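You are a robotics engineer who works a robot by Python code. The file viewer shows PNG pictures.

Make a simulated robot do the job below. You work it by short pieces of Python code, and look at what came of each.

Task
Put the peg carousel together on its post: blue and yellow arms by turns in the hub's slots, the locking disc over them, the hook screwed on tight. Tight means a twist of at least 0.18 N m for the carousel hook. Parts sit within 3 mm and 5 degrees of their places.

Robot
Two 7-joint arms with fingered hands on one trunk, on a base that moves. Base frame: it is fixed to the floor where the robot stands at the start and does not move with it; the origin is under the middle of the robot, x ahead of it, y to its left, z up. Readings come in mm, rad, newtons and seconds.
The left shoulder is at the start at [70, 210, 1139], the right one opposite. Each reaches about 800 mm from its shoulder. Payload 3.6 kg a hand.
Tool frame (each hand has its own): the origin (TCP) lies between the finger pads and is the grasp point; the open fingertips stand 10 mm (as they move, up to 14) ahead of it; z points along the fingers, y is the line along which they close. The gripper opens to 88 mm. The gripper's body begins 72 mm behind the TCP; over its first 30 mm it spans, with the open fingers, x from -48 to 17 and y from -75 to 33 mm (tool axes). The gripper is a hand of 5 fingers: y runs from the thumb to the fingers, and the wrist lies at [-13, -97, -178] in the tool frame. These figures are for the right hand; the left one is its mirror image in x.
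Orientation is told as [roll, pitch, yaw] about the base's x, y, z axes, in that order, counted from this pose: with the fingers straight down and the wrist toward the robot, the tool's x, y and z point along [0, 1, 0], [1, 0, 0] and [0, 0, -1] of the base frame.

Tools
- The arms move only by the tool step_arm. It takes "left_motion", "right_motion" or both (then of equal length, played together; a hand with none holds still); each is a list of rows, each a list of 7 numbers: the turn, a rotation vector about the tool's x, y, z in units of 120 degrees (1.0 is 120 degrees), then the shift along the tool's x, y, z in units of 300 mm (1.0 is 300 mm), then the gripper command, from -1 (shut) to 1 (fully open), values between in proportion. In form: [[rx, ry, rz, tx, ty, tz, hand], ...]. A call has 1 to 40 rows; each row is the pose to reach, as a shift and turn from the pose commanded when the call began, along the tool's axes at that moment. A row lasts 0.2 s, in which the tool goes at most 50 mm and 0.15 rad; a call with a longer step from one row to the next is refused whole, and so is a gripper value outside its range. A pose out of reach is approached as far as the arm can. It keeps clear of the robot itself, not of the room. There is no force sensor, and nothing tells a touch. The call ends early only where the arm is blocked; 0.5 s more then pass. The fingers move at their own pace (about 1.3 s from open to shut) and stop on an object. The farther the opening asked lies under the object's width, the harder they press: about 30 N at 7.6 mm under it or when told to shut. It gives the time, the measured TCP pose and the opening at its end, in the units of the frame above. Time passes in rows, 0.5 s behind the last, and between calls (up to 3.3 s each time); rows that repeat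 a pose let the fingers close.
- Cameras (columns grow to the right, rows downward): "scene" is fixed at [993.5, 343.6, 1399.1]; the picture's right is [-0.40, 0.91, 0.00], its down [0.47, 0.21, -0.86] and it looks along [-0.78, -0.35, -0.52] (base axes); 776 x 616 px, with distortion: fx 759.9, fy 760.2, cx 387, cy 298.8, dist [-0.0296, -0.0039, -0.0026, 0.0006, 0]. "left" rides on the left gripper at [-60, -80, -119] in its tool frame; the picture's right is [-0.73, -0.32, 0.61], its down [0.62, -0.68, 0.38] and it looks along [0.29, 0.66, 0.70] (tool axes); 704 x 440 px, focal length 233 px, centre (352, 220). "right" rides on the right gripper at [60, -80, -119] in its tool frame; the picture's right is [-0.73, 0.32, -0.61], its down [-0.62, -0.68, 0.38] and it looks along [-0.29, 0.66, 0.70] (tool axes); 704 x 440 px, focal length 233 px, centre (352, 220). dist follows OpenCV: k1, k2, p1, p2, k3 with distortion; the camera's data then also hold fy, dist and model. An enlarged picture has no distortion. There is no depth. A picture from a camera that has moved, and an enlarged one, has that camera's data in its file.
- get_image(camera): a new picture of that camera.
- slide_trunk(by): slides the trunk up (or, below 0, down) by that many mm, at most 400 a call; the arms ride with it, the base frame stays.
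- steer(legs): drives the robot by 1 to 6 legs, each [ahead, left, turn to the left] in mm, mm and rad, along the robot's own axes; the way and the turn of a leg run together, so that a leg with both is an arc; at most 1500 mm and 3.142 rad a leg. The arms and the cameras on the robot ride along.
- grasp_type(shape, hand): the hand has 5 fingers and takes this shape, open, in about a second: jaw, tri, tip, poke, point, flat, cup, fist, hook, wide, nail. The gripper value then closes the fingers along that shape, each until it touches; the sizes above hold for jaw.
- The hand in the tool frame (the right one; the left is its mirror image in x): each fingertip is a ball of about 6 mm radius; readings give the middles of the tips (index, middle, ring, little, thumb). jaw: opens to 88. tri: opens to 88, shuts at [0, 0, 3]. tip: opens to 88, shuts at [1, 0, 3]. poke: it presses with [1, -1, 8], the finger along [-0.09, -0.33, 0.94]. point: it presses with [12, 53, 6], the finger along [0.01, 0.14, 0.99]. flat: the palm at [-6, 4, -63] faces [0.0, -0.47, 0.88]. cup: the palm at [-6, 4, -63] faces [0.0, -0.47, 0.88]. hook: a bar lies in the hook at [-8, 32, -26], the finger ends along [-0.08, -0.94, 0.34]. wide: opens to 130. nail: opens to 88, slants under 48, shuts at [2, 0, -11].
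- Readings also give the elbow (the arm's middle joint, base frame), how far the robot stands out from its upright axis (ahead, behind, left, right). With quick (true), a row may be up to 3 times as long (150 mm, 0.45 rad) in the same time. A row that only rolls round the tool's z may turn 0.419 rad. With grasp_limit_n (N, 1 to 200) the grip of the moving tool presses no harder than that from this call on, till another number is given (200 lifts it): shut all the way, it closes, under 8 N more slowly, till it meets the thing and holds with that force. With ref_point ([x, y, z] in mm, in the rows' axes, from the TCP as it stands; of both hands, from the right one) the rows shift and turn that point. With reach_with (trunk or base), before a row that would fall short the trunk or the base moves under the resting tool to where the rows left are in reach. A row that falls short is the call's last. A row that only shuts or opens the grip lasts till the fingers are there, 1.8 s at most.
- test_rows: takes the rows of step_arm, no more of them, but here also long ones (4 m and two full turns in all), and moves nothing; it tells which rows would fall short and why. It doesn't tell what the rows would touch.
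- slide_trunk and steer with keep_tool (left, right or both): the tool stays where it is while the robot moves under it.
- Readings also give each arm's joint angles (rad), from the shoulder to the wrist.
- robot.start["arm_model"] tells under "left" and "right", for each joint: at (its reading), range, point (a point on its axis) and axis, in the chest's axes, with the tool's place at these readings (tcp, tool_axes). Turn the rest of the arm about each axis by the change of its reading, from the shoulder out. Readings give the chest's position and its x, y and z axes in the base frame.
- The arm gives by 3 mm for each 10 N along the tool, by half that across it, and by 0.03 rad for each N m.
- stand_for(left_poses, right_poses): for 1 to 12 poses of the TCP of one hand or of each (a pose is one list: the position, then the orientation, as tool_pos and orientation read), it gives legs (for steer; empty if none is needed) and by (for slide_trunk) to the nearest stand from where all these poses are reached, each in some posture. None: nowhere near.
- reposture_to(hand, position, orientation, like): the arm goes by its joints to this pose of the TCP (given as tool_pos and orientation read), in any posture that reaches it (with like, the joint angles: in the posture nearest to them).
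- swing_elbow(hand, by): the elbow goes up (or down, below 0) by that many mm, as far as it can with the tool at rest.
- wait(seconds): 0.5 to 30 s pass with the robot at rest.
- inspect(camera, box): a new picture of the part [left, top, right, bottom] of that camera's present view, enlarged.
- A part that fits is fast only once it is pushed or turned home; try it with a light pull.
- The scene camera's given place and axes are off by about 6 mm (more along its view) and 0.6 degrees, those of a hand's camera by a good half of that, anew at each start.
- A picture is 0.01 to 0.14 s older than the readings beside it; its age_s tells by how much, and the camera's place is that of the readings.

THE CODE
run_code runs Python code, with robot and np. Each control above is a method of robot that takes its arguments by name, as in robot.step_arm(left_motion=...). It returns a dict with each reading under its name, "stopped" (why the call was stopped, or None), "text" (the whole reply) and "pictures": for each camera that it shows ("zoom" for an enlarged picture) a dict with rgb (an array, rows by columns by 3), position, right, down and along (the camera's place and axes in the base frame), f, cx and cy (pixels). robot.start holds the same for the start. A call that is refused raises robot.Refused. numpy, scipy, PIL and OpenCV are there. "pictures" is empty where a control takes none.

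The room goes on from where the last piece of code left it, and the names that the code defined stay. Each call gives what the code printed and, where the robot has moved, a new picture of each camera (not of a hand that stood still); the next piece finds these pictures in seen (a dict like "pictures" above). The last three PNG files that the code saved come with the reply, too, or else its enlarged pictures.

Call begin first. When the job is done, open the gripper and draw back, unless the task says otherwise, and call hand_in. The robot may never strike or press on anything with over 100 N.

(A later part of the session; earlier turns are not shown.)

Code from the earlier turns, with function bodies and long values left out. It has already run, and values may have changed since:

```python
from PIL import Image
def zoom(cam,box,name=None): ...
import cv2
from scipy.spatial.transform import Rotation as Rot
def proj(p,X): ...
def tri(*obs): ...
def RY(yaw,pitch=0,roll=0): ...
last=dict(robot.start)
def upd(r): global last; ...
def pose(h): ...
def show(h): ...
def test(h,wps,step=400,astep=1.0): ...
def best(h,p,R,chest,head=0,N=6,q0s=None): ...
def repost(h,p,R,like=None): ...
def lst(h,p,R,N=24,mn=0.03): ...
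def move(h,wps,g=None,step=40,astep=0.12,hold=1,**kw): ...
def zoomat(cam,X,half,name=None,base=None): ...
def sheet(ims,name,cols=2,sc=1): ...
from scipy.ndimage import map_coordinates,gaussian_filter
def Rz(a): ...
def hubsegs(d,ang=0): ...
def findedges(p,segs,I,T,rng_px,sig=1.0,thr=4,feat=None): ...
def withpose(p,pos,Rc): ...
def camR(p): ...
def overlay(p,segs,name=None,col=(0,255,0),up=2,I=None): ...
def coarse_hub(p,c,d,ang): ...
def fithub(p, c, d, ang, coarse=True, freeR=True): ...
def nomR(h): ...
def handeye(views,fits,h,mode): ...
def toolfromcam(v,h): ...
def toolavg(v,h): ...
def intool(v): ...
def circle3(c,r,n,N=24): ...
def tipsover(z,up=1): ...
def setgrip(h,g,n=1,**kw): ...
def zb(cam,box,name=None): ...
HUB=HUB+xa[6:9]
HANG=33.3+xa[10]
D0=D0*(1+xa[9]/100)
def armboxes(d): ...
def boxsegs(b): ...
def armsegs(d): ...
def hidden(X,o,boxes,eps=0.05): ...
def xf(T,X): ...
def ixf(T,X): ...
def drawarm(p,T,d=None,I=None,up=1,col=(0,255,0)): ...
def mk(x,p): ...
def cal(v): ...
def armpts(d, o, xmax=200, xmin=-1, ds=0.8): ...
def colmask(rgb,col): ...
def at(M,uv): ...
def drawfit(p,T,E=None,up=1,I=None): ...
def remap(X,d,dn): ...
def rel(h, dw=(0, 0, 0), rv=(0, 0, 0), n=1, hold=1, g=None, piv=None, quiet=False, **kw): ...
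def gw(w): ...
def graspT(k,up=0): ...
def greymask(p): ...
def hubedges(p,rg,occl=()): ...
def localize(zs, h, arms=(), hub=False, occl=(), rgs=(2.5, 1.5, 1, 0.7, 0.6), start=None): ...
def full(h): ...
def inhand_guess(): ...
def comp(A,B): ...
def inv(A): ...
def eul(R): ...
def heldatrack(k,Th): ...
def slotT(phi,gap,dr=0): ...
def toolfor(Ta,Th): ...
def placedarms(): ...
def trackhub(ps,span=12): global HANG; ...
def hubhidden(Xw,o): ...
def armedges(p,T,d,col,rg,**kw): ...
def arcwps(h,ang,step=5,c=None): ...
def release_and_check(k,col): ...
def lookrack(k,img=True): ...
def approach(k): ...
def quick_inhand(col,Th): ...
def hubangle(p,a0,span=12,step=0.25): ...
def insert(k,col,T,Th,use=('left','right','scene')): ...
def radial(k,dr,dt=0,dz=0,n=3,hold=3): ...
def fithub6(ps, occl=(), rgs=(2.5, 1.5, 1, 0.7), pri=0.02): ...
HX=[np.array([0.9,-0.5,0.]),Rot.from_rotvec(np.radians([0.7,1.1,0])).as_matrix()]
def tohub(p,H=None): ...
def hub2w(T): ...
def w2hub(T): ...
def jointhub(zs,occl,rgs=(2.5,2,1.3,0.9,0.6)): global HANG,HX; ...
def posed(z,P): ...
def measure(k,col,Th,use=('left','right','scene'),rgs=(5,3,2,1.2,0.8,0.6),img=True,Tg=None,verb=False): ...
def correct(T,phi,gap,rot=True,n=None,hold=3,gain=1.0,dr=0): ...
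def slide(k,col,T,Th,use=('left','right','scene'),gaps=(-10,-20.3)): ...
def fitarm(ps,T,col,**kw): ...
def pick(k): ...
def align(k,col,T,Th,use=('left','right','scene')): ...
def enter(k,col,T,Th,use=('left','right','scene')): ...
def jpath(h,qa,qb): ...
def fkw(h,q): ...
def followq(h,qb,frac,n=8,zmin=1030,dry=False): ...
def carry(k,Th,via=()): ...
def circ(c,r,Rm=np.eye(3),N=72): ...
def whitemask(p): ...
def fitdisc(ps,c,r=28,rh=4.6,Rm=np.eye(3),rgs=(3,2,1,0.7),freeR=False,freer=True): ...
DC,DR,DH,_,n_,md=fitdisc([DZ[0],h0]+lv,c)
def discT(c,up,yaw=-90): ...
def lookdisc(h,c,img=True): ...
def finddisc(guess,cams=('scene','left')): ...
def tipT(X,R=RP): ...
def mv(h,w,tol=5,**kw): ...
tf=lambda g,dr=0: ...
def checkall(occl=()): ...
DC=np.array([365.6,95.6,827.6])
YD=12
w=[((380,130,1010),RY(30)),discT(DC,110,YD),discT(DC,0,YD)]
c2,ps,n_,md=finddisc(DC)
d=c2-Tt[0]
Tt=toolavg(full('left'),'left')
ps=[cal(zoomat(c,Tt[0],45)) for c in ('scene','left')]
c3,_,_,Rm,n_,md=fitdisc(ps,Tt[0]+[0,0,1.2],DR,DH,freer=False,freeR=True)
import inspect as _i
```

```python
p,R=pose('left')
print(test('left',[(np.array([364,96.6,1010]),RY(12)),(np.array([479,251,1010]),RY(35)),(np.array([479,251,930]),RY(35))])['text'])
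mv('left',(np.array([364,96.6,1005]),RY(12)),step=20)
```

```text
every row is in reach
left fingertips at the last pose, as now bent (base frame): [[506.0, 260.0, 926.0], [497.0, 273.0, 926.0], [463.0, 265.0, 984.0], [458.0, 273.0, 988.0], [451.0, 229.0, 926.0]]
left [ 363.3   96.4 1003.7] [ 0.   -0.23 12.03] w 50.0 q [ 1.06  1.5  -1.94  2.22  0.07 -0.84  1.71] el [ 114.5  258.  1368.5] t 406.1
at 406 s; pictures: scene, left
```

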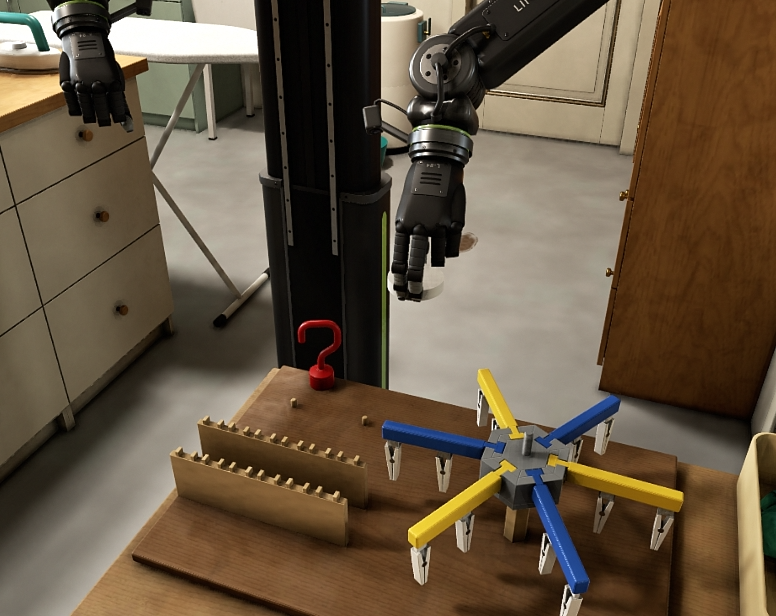

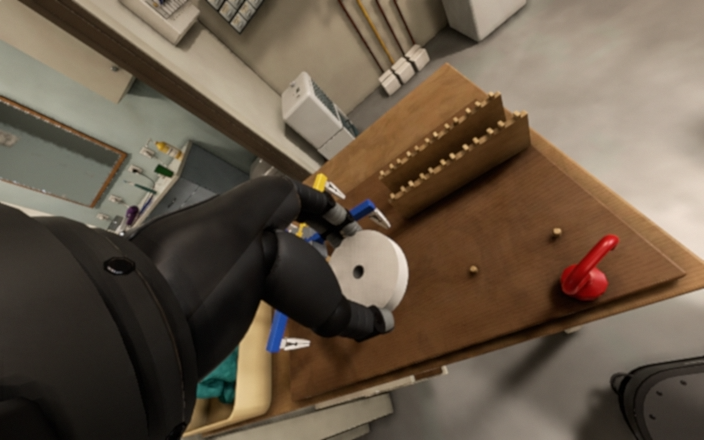

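```python
w=(np.array([440,130,1120.]),RY(20,pitch=-45))
print(w[1][:,2])
print(test('left',[w],step=40,astep=0.12)['text'])
```

```text
[ 0.66  0.24 -0.71]
every row is in reach
left fingertips at the last pose, as now bent (base frame): [[464.0, 130.0, 1138.0], [459.0, 145.0, 1138.0], [394.0, 135.0, 1156.0], [388.0, 143.0, 1159.0], [419.0, 122.0, 1093.0]]
at 406 s; pictures: scene
```

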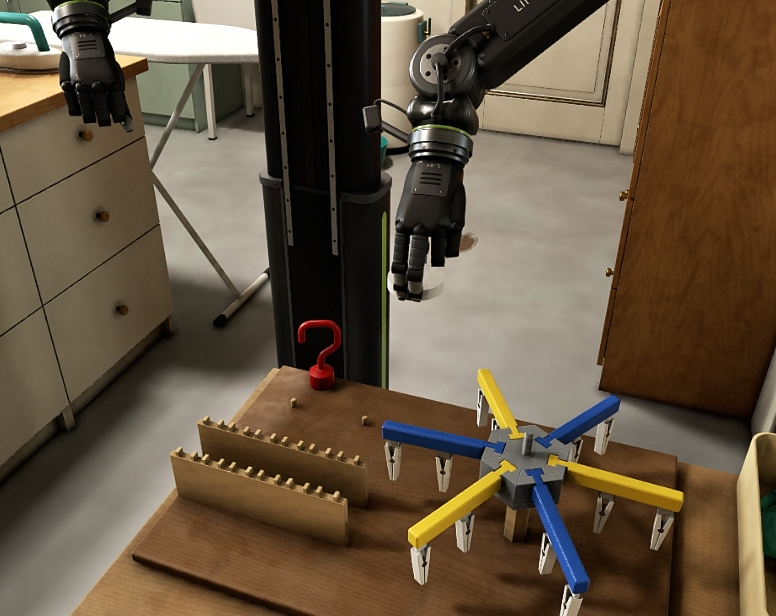

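```python
mv('left',w,step=25,astep=0.08)
z=zoomat('scene',pose('left')[0],50,'a')
```

```text
left [ 441.3  129.7 1120.4] [  0.   -44.86  20.17] w 50.1 q [ 0.97  1.49 -1.89  2.25 -0.73 -1.33  2.18] el [ 116.4  252.  1365.4] t 408.6
at 409 s; pictures: scene, left, a.png
```

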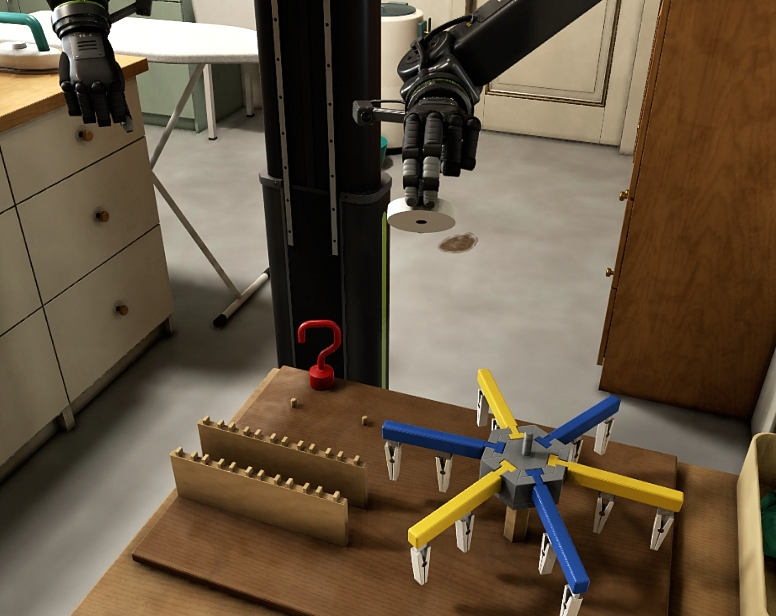

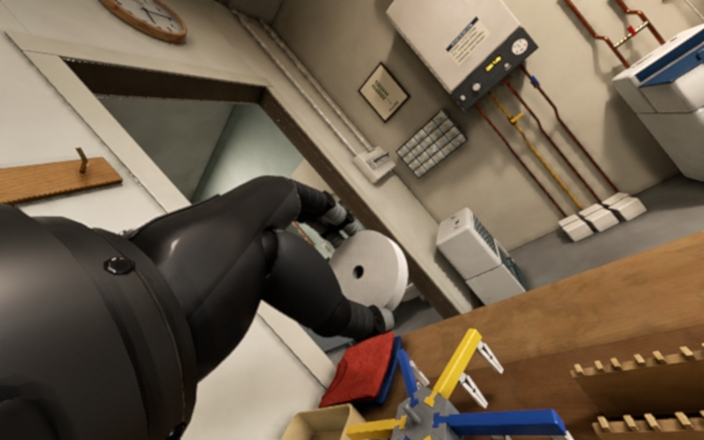

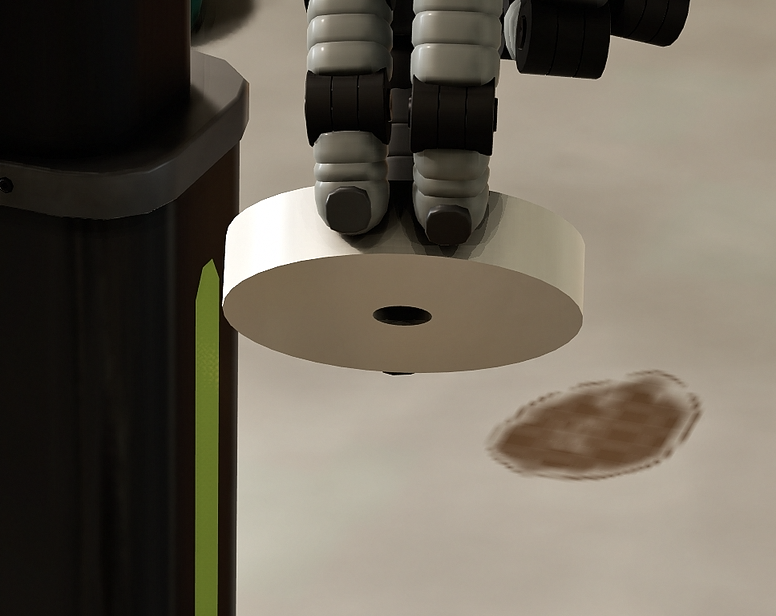

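```python
mv('left',(np.array([450,170,1080.]),RY(35)),step=25,astep=0.08)
mv('left',(np.array([481,252,1020.]),RY(45)),step=25,astep=0.08)
def measdisc():
    global DT
    p,R=pose('left');c=p+R@DT
    zl=zoomat('left',c,40);zs_=zoomat('scene',c,40)
    Rm0=np.diag([1,-1,-1.])
    c_t,r,rh,Rm,n,med=fitdisc([intool(zl)],DT,DR,DH,Rm0,rgs=(2,1.2,.8),freeR=False,freer=False)
    print('in tool',c_t,n,med)
    return c_t,zl,zs_
DT=np.array([-0.3,-2.4,-2.0])
c_t,zl,zs_=measdisc()
zh=[zoomat('left',HUB,55),zoomat('scene',HUB+[0,0,20],60)]
sheet([overlay(intool(zl),np.r_[circ(c_t,DR),circ(c_t,DH)],up=1),zs_['rgb'],zh[0]['rgb'],zh[1]['rgb']],'sh.png')
```

```text
left [ 448.7  170.5 1080.6] [-0.46 -0.29 34.66] w 49.4 q [ 1.18  1.49 -1.66  2.05  0.59 -1.04  1.56] el [ 124.   251.9 1379.6] t 411.4
left [ 481.2  251.5 1018.2] [ 0.17  0.06 44.86] w 49.4 q [ 1.13  1.34 -1.72  1.62  0.62 -0.86  1.61] el [ 161.6  241.7 1358.8] t 413.1
in tool [ 1.7  -1.24 -0.19] [53, 36] 0.049
at 413 s; pictures: scene, left, sh.png
```

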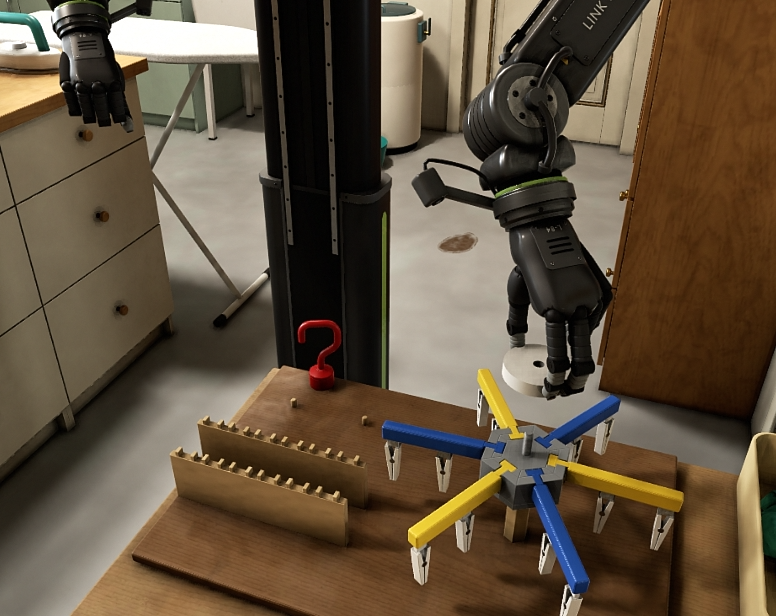

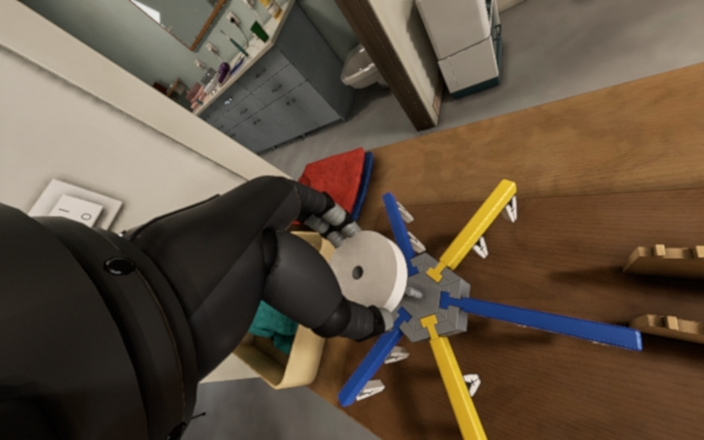

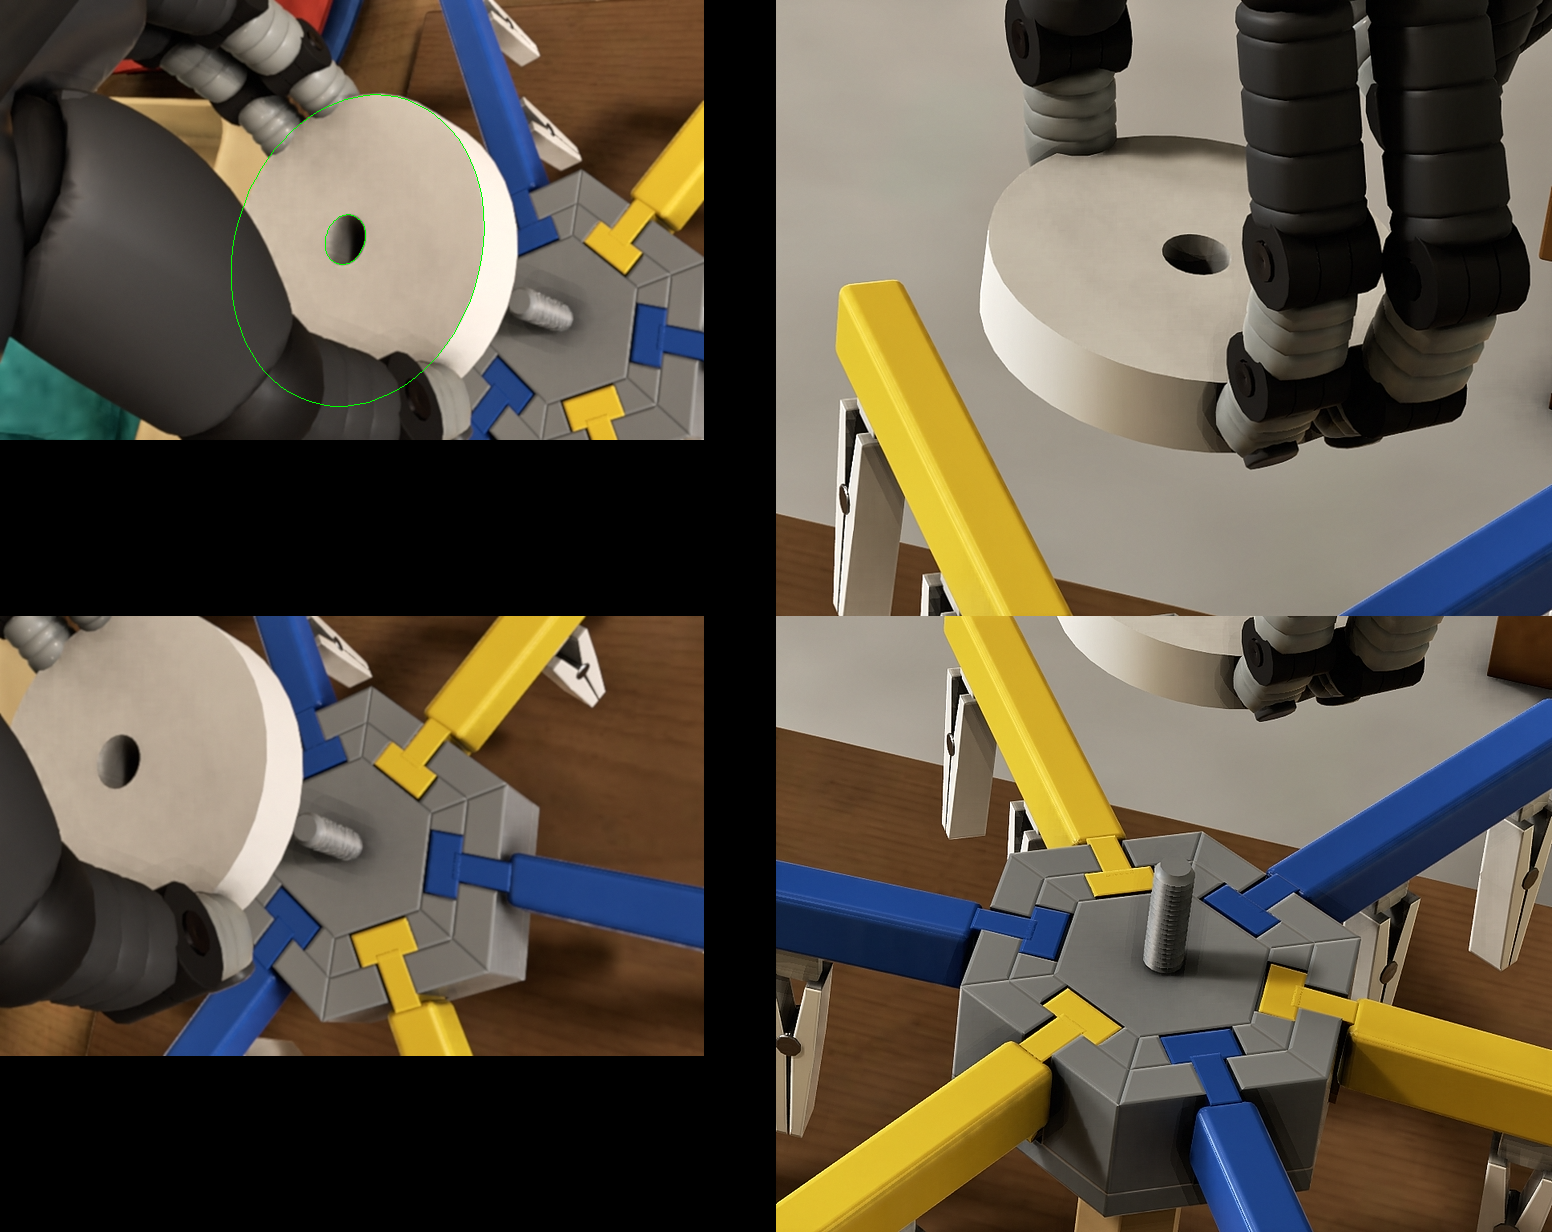

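```python
occ=[a[0] for a in placedarms()]
P,ih=jointhub(zh,occ);print(HANG,HX[0],eul(HX[1]),ih)
ps=[posed(zl,P),posed(zs_,P)]
c0=xf(P['left'],c_t)
c,r,rh,Rm,n,med=fitdisc(ps,c0,DR,DH,rgs=(3,2,1,.7),freeR=True,freer=True);print(c,r,rh,eul(Rm),n,med)
cw=hub2w((c,Rm));print('world',cw[0],'in tool',ixf(P['left'],cw[0]),'tool',P['left'][0],pose('left')[0])
sheet([overlay(q,np.r_[circ(c,r,Rm),circ(c,rh,Rm),circ(c-[0,0,11],r,Rm)],up=1) for q in ps]+[overlay(posed(z,P),np.r_[hubsegs(D0,HANG)+HUB,circ(HUB+[0,0,24.7],3),circ(HUB,4)],up=1) for z in zh],'sh.png')
```

```text
33.494258401052875 [0.64 0.07 0.19] [0.25 0.28 0.  ] {'n': [96, 159], 'med': 0.04, 'dp': {'left': array([-0.27,  0.6 , -1.22])}}
[ 477.88  251.89 1019.19] 28.69488561914492 4.634880852393655 [-1.1  -0.74  0.01] [52, 37, 61, 40] 0.099
world [ 479.01  251.52 1019.39] in tool [ 0.77 -2.49 -2.18] tool [ 481.31  252.73 1017.2 ] [ 481.2  251.5 1018.2]
at 413 s; pictures: sh.png
```

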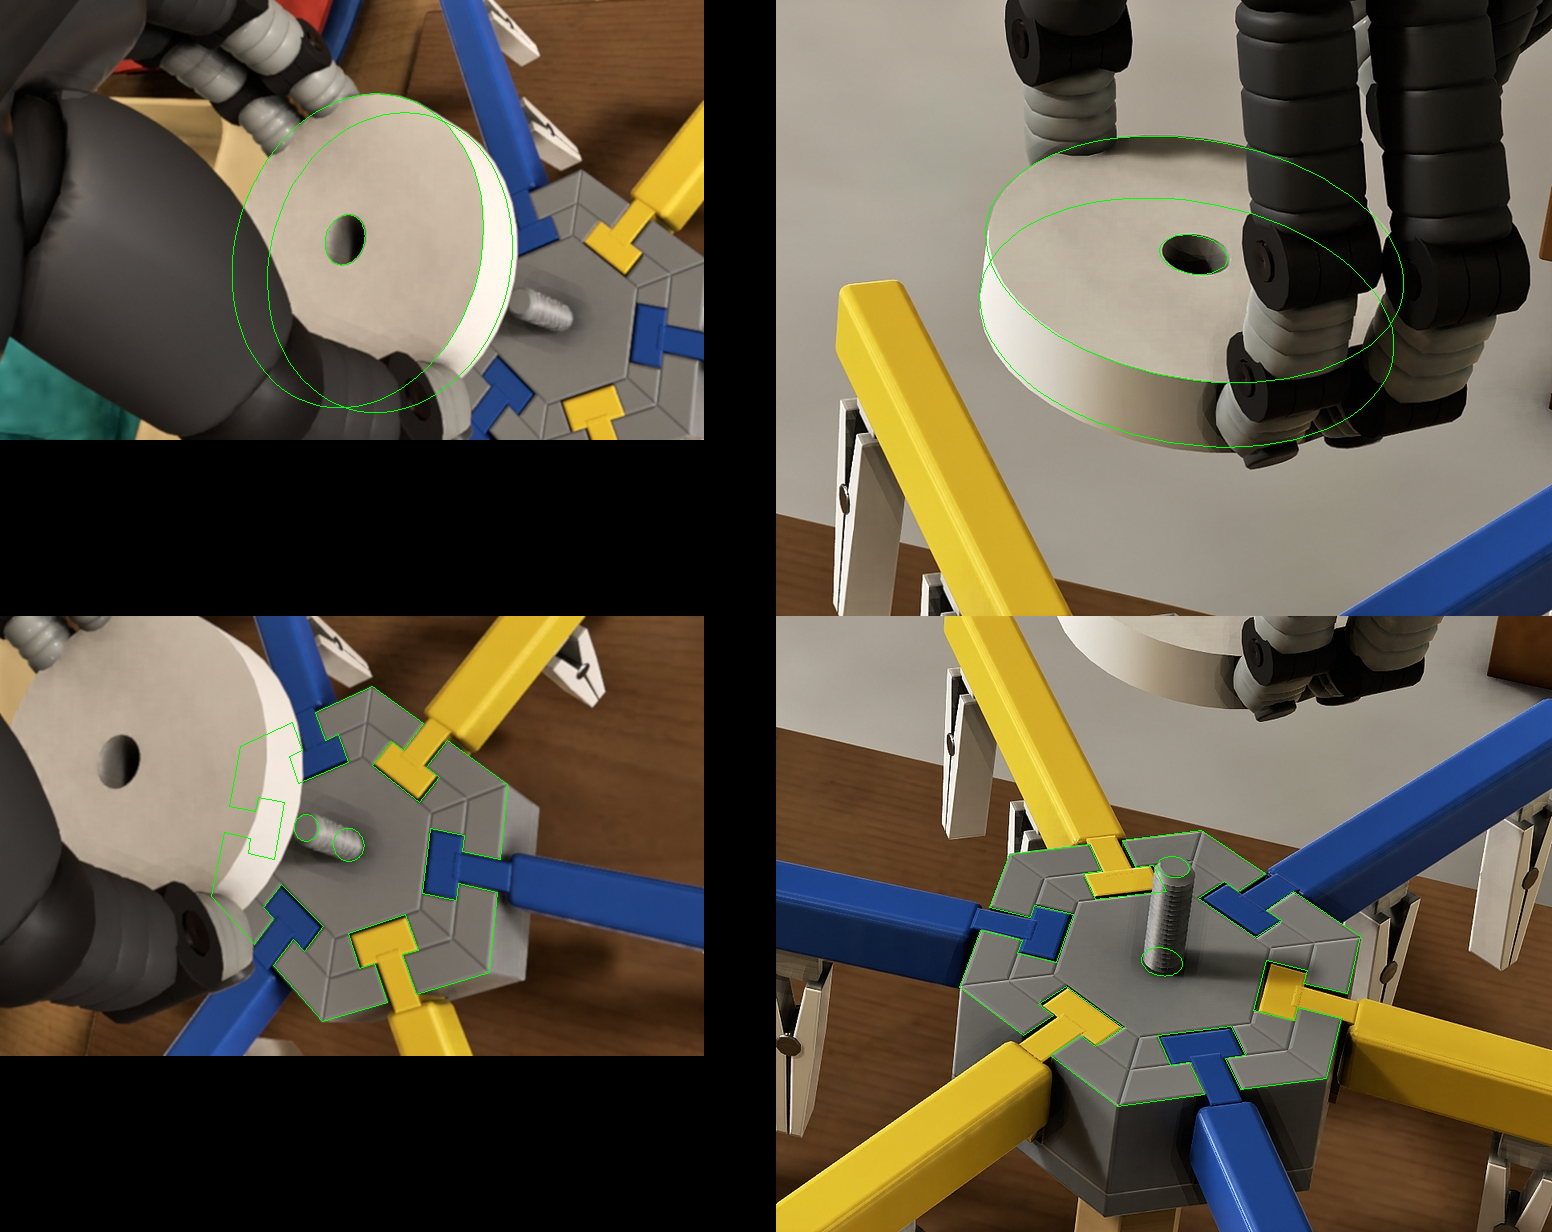

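```python
zst=zoomat('scene',HUB+[0,0,12],20);Image.fromarray(cv2.resize(zst['rgb'][208:408,288:488],None,fx=4,fy=4,interpolation=cv2.INTER_CUBIC)).save('a.png')
q=tohub(cal(zst));d=q['position']-HUB;d[2]=0;d/=np.linalg.norm(d)
zz=np.arange(0,25,0.05);prof=0
for a in np.radians(np.arange(-30,31,5)):
    dd=Rz(np.degrees(a))@d
    uv=proj(q,HUB+dd*4+np.outer(zz,[0,0,1]))-.5
    prof=prof+map_coordinates(zst['rgb'].astype(float).mean(2),[uv[:,1],uv[:,0]],order=1)
pr=prof-gaussian_filter(prof,30);sel=(zz>1)&(zz<22)
print([(round(P_,2),int(abs((pr[sel]*np.exp(2j*np.pi*zz[sel]/P_)).sum()))) for P_ in np.arange(1,3.1,0.125)])
DT=np.array([0.77,-2.49,-2.18]);DR=28.7;DH=4.63
rel('left',(1.0,-0.3,-55),n=4,hold=2)
def discoff():
    p,R=pose('left');c=p+R@DT
    zs=[zoomat('left',HUB+[0,0,20],55),zoomat('scene',HUB+[0,0,20],55)]
    P,ih=jointhub(zs,occ);print('hub',round(HANG,1),HX[0],eul(HX[1]),ih)
    ps=[posed(z,P) for z in zs];c0=w2hub((xf(P['left'],DT),np.eye(3)))[0]
    c,r,rh,Rm,n,med=fitdisc(ps,c0,DR,DH,rgs=(2,1.3,.9,.7),freeR=True,freer=False);print('disc top rel hub',c-HUB,'bottom',c-12*Rm[:,2]-HUB,eul(Rm),n,med)
    cw=hub2w((c,Rm));print('in tool',ixf(P['left'],cw[0]))
    sheet([overlay(q,np.r_[circ(c,r,Rm),circ(c,rh,Rm),circ(c-12*Rm[:,2],r,Rm),hubsegs(D0,HANG)+HUB],up=1) for q in ps],'sh.png')
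    return c-HUB,Rm
o,Rm=discoff()
```

```text
[(np.float64(1.0), 1387), (np.float64(1.12), 2721), (np.float64(1.25), 32694), (np.float64(1.38), 5664), (np.float64(1.5), 2803), (np.float64(1.62), 795), (np.float64(1.75), 780), (np.float64(1.88), 1624), (np.float64(2.0), 1558), (np.float64(2.12), 1933), (np.float64(2.25), 883), (np.float64(2.38), 1373), (np.float64(2.5), 138), (np.float64(2.62), 2039), (np.float64(2.75), 1817), (np.float64(2.88), 691), (np.float64(3.0), 2679)]
left [483.7 251.9 964.6] [ 0.17  0.06 44.86] w 49.1 q [ 1.1   1.23 -1.83  1.48  0.54 -0.75  1.75] el [ 184.9  231.1 1339.7] t 414.5
hub 33.5 [0.72 0.09 0.48] [0.61 0.55 0.  ] {'n': [87, 111], 'med': 0.077, 'dp': {'left': array([-0.18,  0.88, -3.57])}}
disc top rel hub [ 0.18 -1.03 43.67] bottom [ 0.54 -1.67 31.69] [-3.1  -1.73  0.03] [57, 40, 46, 22] 0.147
in tool [-0.26 -3.72 -4.  ]
at 414 s; pictures: scene, left, a.png, sh.png
```

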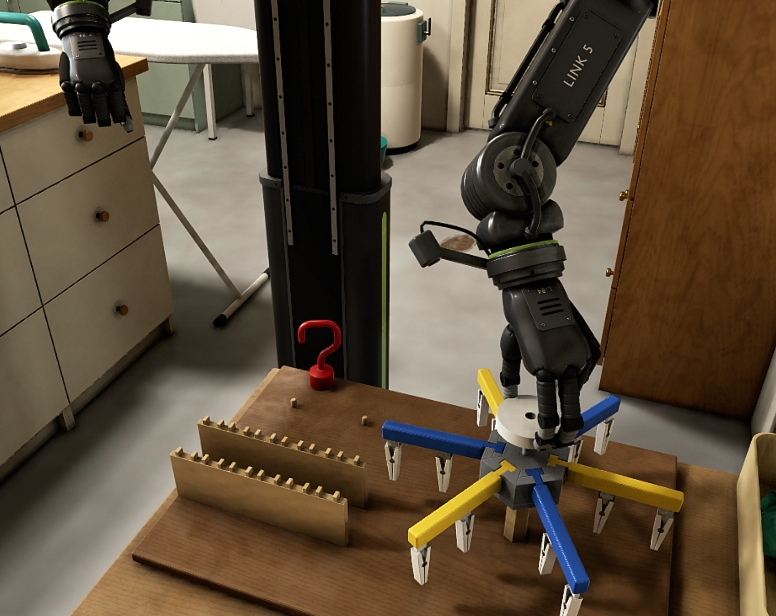

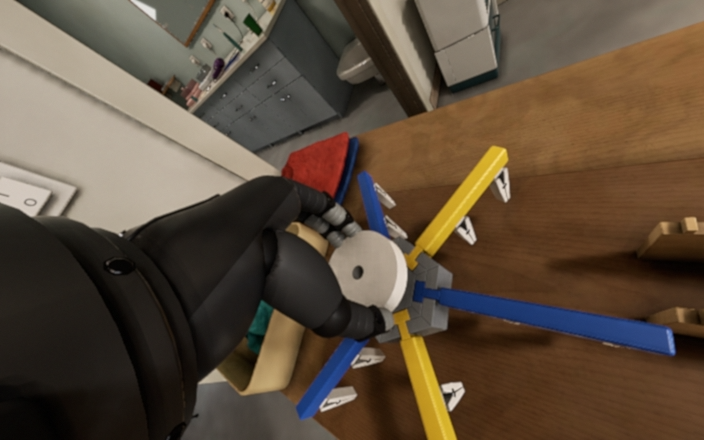

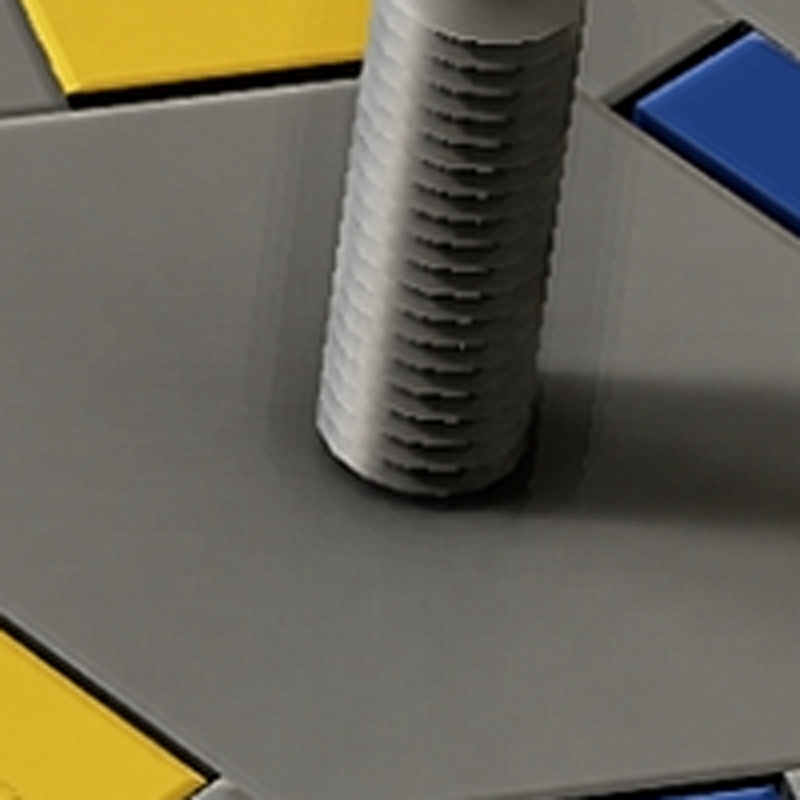

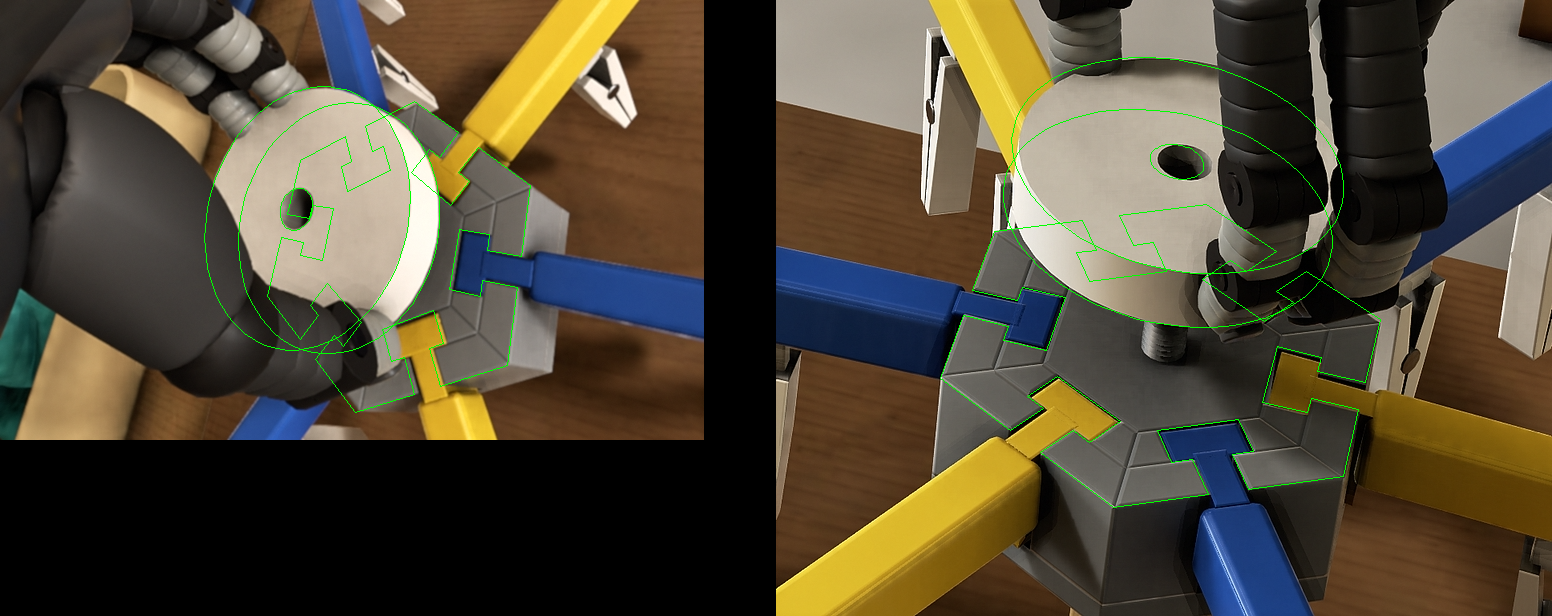

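```python
def discoff():
    p,R=pose('left');c=p+R@DT
    zs=[zoomat('left',HUB+[0,0,20],55),zoomat('scene',HUB+[0,0,20],55)]
    P,ih=jointhub(zs,occ);print('hub',round(HANG,1),HX[0],eul(HX[1]),ih)
    out=[]
    for nm,PP in (('reg',P),('read',{'left':toolavg(zs[0],'left')})):
        ps=[posed(z,PP) for z in zs];c0=w2hub((xf(PP['left'],DT),np.eye(3)))[0];cs=[]
        for q in ps:
            c,r,rh,Rm,n,med=fitdisc([q],c0,DR,DH,rgs=(3,2,1.3,.9,.7),freeR=False,freer=False);cs.append(c)
        X,e=tri(*[(q,proj(q,c)[0]) for q,c in zip(ps,cs)])
        print(nm,'pred',c0-HUB,'single',[c-HUB for c in cs],'tri',X-HUB,e);out.append(X-HUB)
        if nm=='reg': sheet([overlay(q,np.r_[circ(c,r),circ(c,rh),circ(c-[0,0,12],r),hubsegs(D0,HANG)+HUB],up=1) for q,c in zip(ps,cs)],'sh.png')
    return out
o=discoff()
```

```text
hub 33.5 [0.72 0.1  0.48] [0.56 0.59 0.  ] {'n': [86, 111], 'med': 0.077, 'dp': {'left': array([-0.17,  0.9 , -3.6 ])}}
reg pred [ 0.32  0.54 41.81] single [array([ 0.63,  1.66, 40.05]), array([-7.02, -1.13, 37.96])] tri [ 0.05 -0.3  43.4 ] [0.6, 0.6]
read pred [ 0.45 -0.32 45.42] single [array([ 0.78,  0.88, 43.54]), array([-7.02, -1.12, 37.96])] tri [ 0.67  0.25 44.45] [0.1, 0.1]
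at 414 s; pictures: sh.png
```

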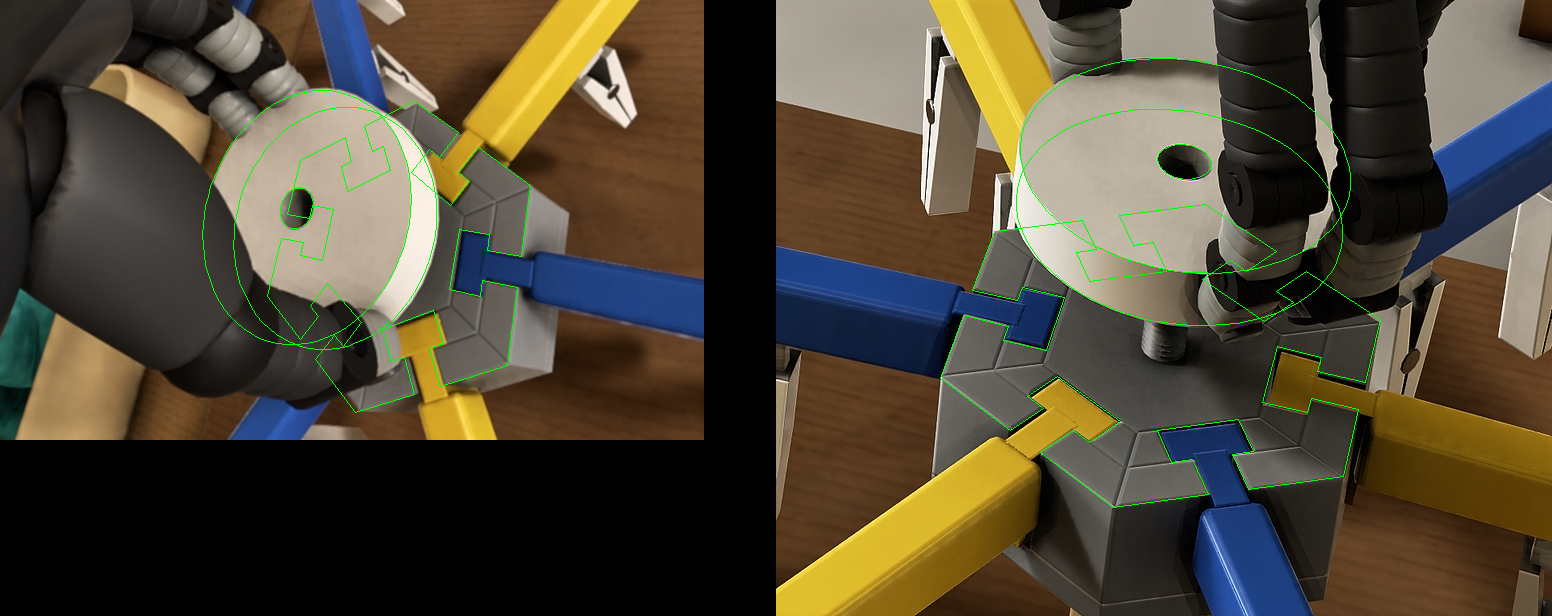

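```python
def dtool():
    p,R=pose('left');z=zoomat('left',p+R@DT,40)
    c,r,rh,Rm,n,med=fitdisc([intool(z)],DT,DR,DH,np.diag([1,-1,-1.]),rgs=(2,1.2,.8),freeR=True,freer=False)
    return c,np.degrees(Rot.from_matrix(Rm@np.diag([1,-1,-1.])).as_rotvec()),n,med
print(dtool())
rel('left',(-0.2,0,-12),n=6,hold=2);print(dtool())
o=discoff()
```

```text
(array([ 0.44, -2.62, -2.28]), array([ 0.55, -1.54,  0.  ]), [54, 40], 0.024)
left [482.9 252.7 953.3] [ 0.17  0.06 44.86] w 48.7 q [ 1.07  1.2  -1.83  1.44  0.52 -0.73  1.77] el [ 193.2  228.5 1333.3] t 416.1
(array([ 0.3 , -2.65, -2.28]), array([ 0.67, -1.84,  0.  ]), [57, 38], 0.028)
hub 33.6 [ 0.64 -0.18  0.36] [0.64 0.55 0.  ] {'n': [72, 96], 'med': 0.064, 'dp': {'left': array([-0.24, -0.34, -3.26])}}
reg pred [ 0.17  0.41 30.47] single [array([ 0.61,  1.93, 28.  ]), array([-9.19, -1.62, 24.  ])] tri [ 0.06 -0.3  31.58] [0.5, 0.5]
read pred [ 0.38  0.79 33.73] single [array([ 0.83,  2.39, 31.16]), array([-9.18, -1.63, 24.  ])] tri [ 0.85  0.52 33.1 ] [0.3, 0.3]
at 416 s; pictures: scene, left, sh.png
```

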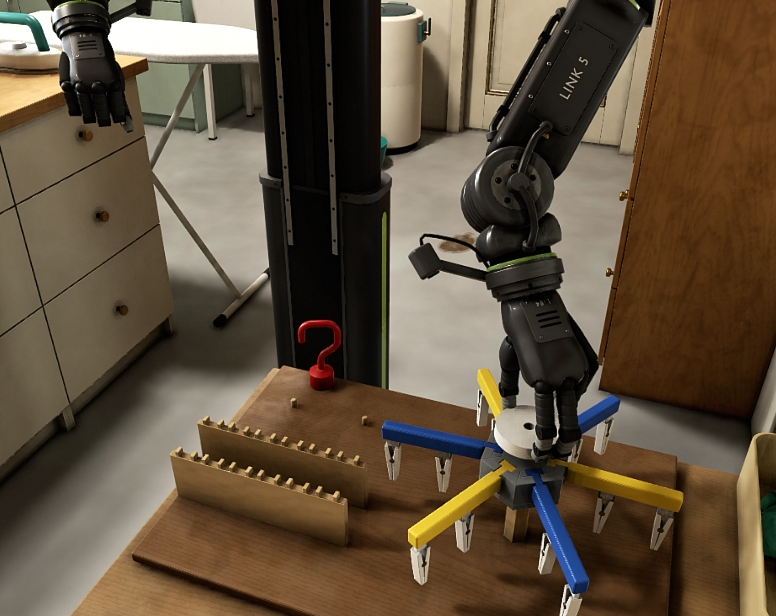

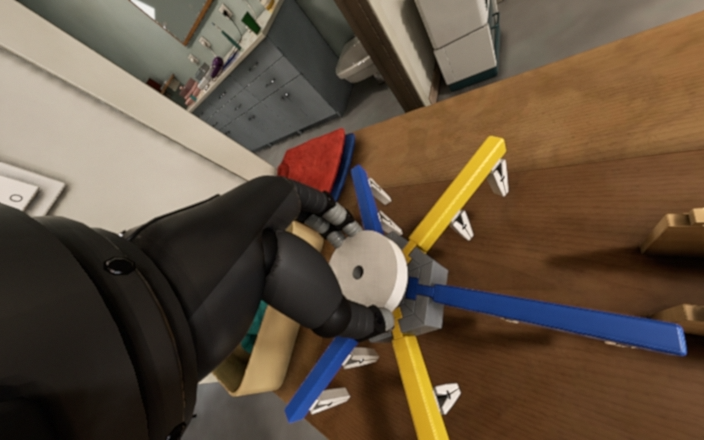

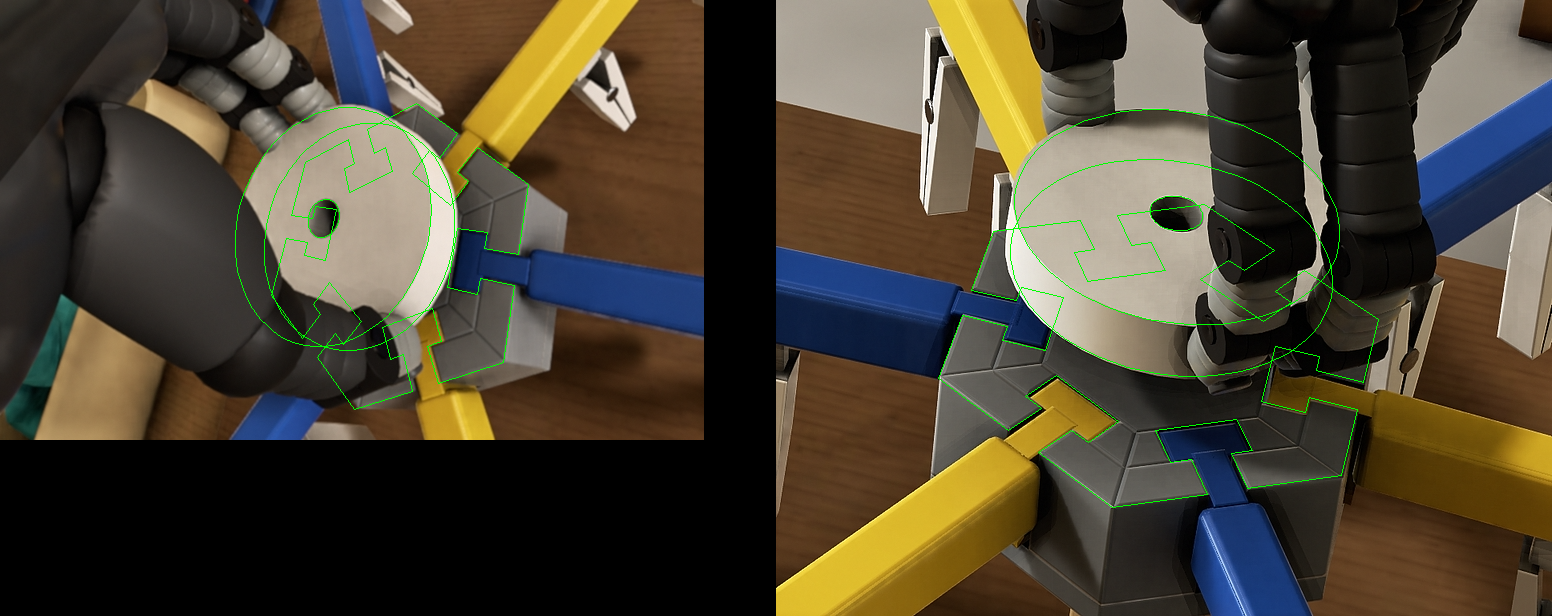

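```python
rel('left',(0,0,-10),n=5,hold=2);print(dtool())
rel('left',(0,0,-8.5),n=5,hold=2);print(dtool())
zs=[zoomat('left',HUB+[0,0,10],55),zoomat('scene',HUB+[0,0,10],50)]
sheet([z['rgb'] for z in zs],'sh.png')
```

```text
left [482.1 252.1 942.9] [ 0.17  0.06 44.86] w 48.7 q [ 1.04  1.18 -1.83  1.41  0.51 -0.71  1.8 ] el [ 193.2  223.9 1323.8] t 417.7
(array([ 0.37, -2.62, -2.25]), array([ 0.56, -1.66,  0.  ]), [58, 30], 0.03)
left [482.1 251.8 933.6] [ 0.17  0.06 44.86] w 48.7 q [ 1.02  1.16 -1.83  1.38  0.5  -0.7   1.81] el [ 198.7  221.5 1319.7] t 419.2
(array([ 0.43, -2.49, -2.09]), array([ 0.47, -1.84,  0.01]), [57, 2], 0.03)
at 419 s; pictures: scene, left, sh.png
```

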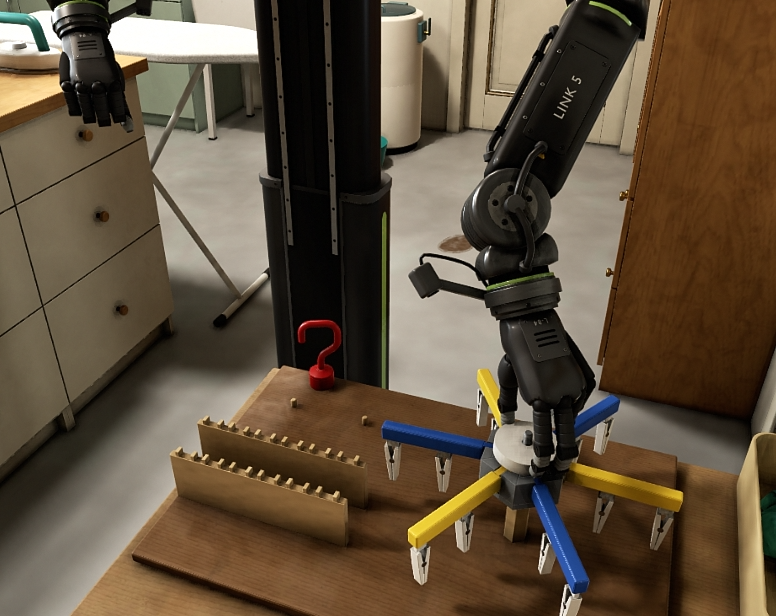

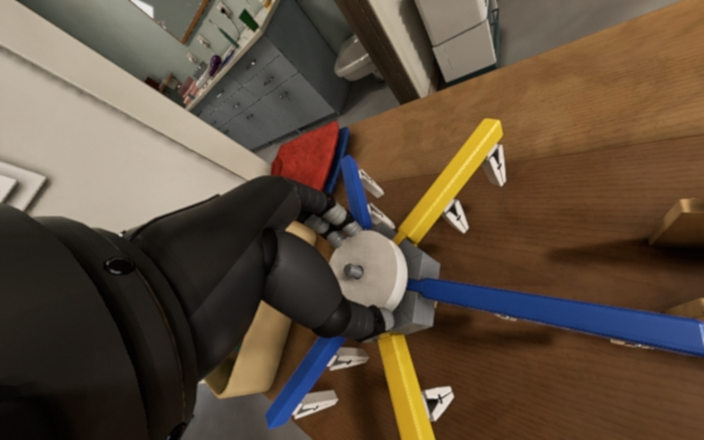

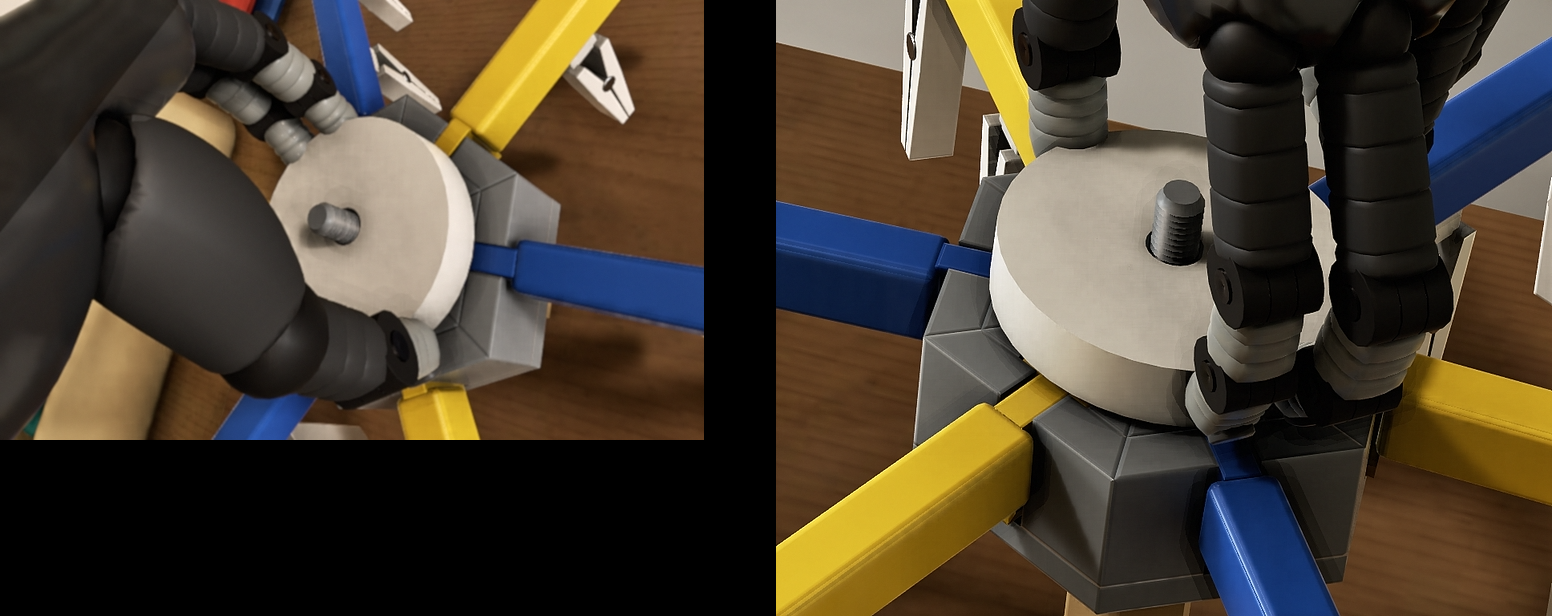

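```python
setgrip('left',gw(76),n=1)
rel('left',(0,0,15),n=2,hold=0,quiet=True)
rel('left',(0,0,70),n=3,hold=1)
zs=[zoomat('left',HUB+[0,0,10],55),zoomat('scene',HUB+[0,0,10],50)]
P,ih=jointhub(zs,occ);print('hub',round(HANG,1),HX[0],eul(HX[1]),ih)
ps=[posed(z,P) for z in zs]
c,r,rh,Rm,n,med=fitdisc(ps,HUB+[0,0,12.],DR,DH,rgs=(2,1.3,.9,.7),freeR=True,freer=False);print('disc top rel hub',c-HUB,eul(Rm),n,med)
sheet([overlay(q,np.r_[circ(c,r,Rm),circ(HUB+[0,0,24.3],3)],up=1) for q in ps],'sh.png')
```

```text
left [482.  251.8 933.7] [ 0.17  0.06 44.86] w 76.3 q [ 1.02  1.16 -1.83  1.38  0.5  -0.7   1.81] el [ 198.7  221.5 1319.7] t 420.7
  tips [[-8.7, 44.6, 2.8], [6.4, 43.8, 3.2], [21.1, -6.2, -48.9], [31.3, -7.3, -54.1], [-0.4, -45.1, 3.1]]
left [ 482.2  250.6 1018.9] [ 0.17 -0.06 44.86] w 76.3 q [ 1.16  1.34 -1.75  1.62  0.63 -0.86  1.61] el [ 165.8  244.9 1358.7] t 422.7
hub 33.6 [ 0.47 -0.32  0.14] [0.3  0.38 0.  ] {'n': [125, 110], 'med': 0.057, 'dp': {'left': array([-0.51, -0.14, -0.99])}}
disc top rel hub [ 0.11  0.4  12.19] [-0.39 -0.62  0.  ] [105, 28, 114, 20] 0.055
at 423 s; pictures: scene, left, sh.png
```

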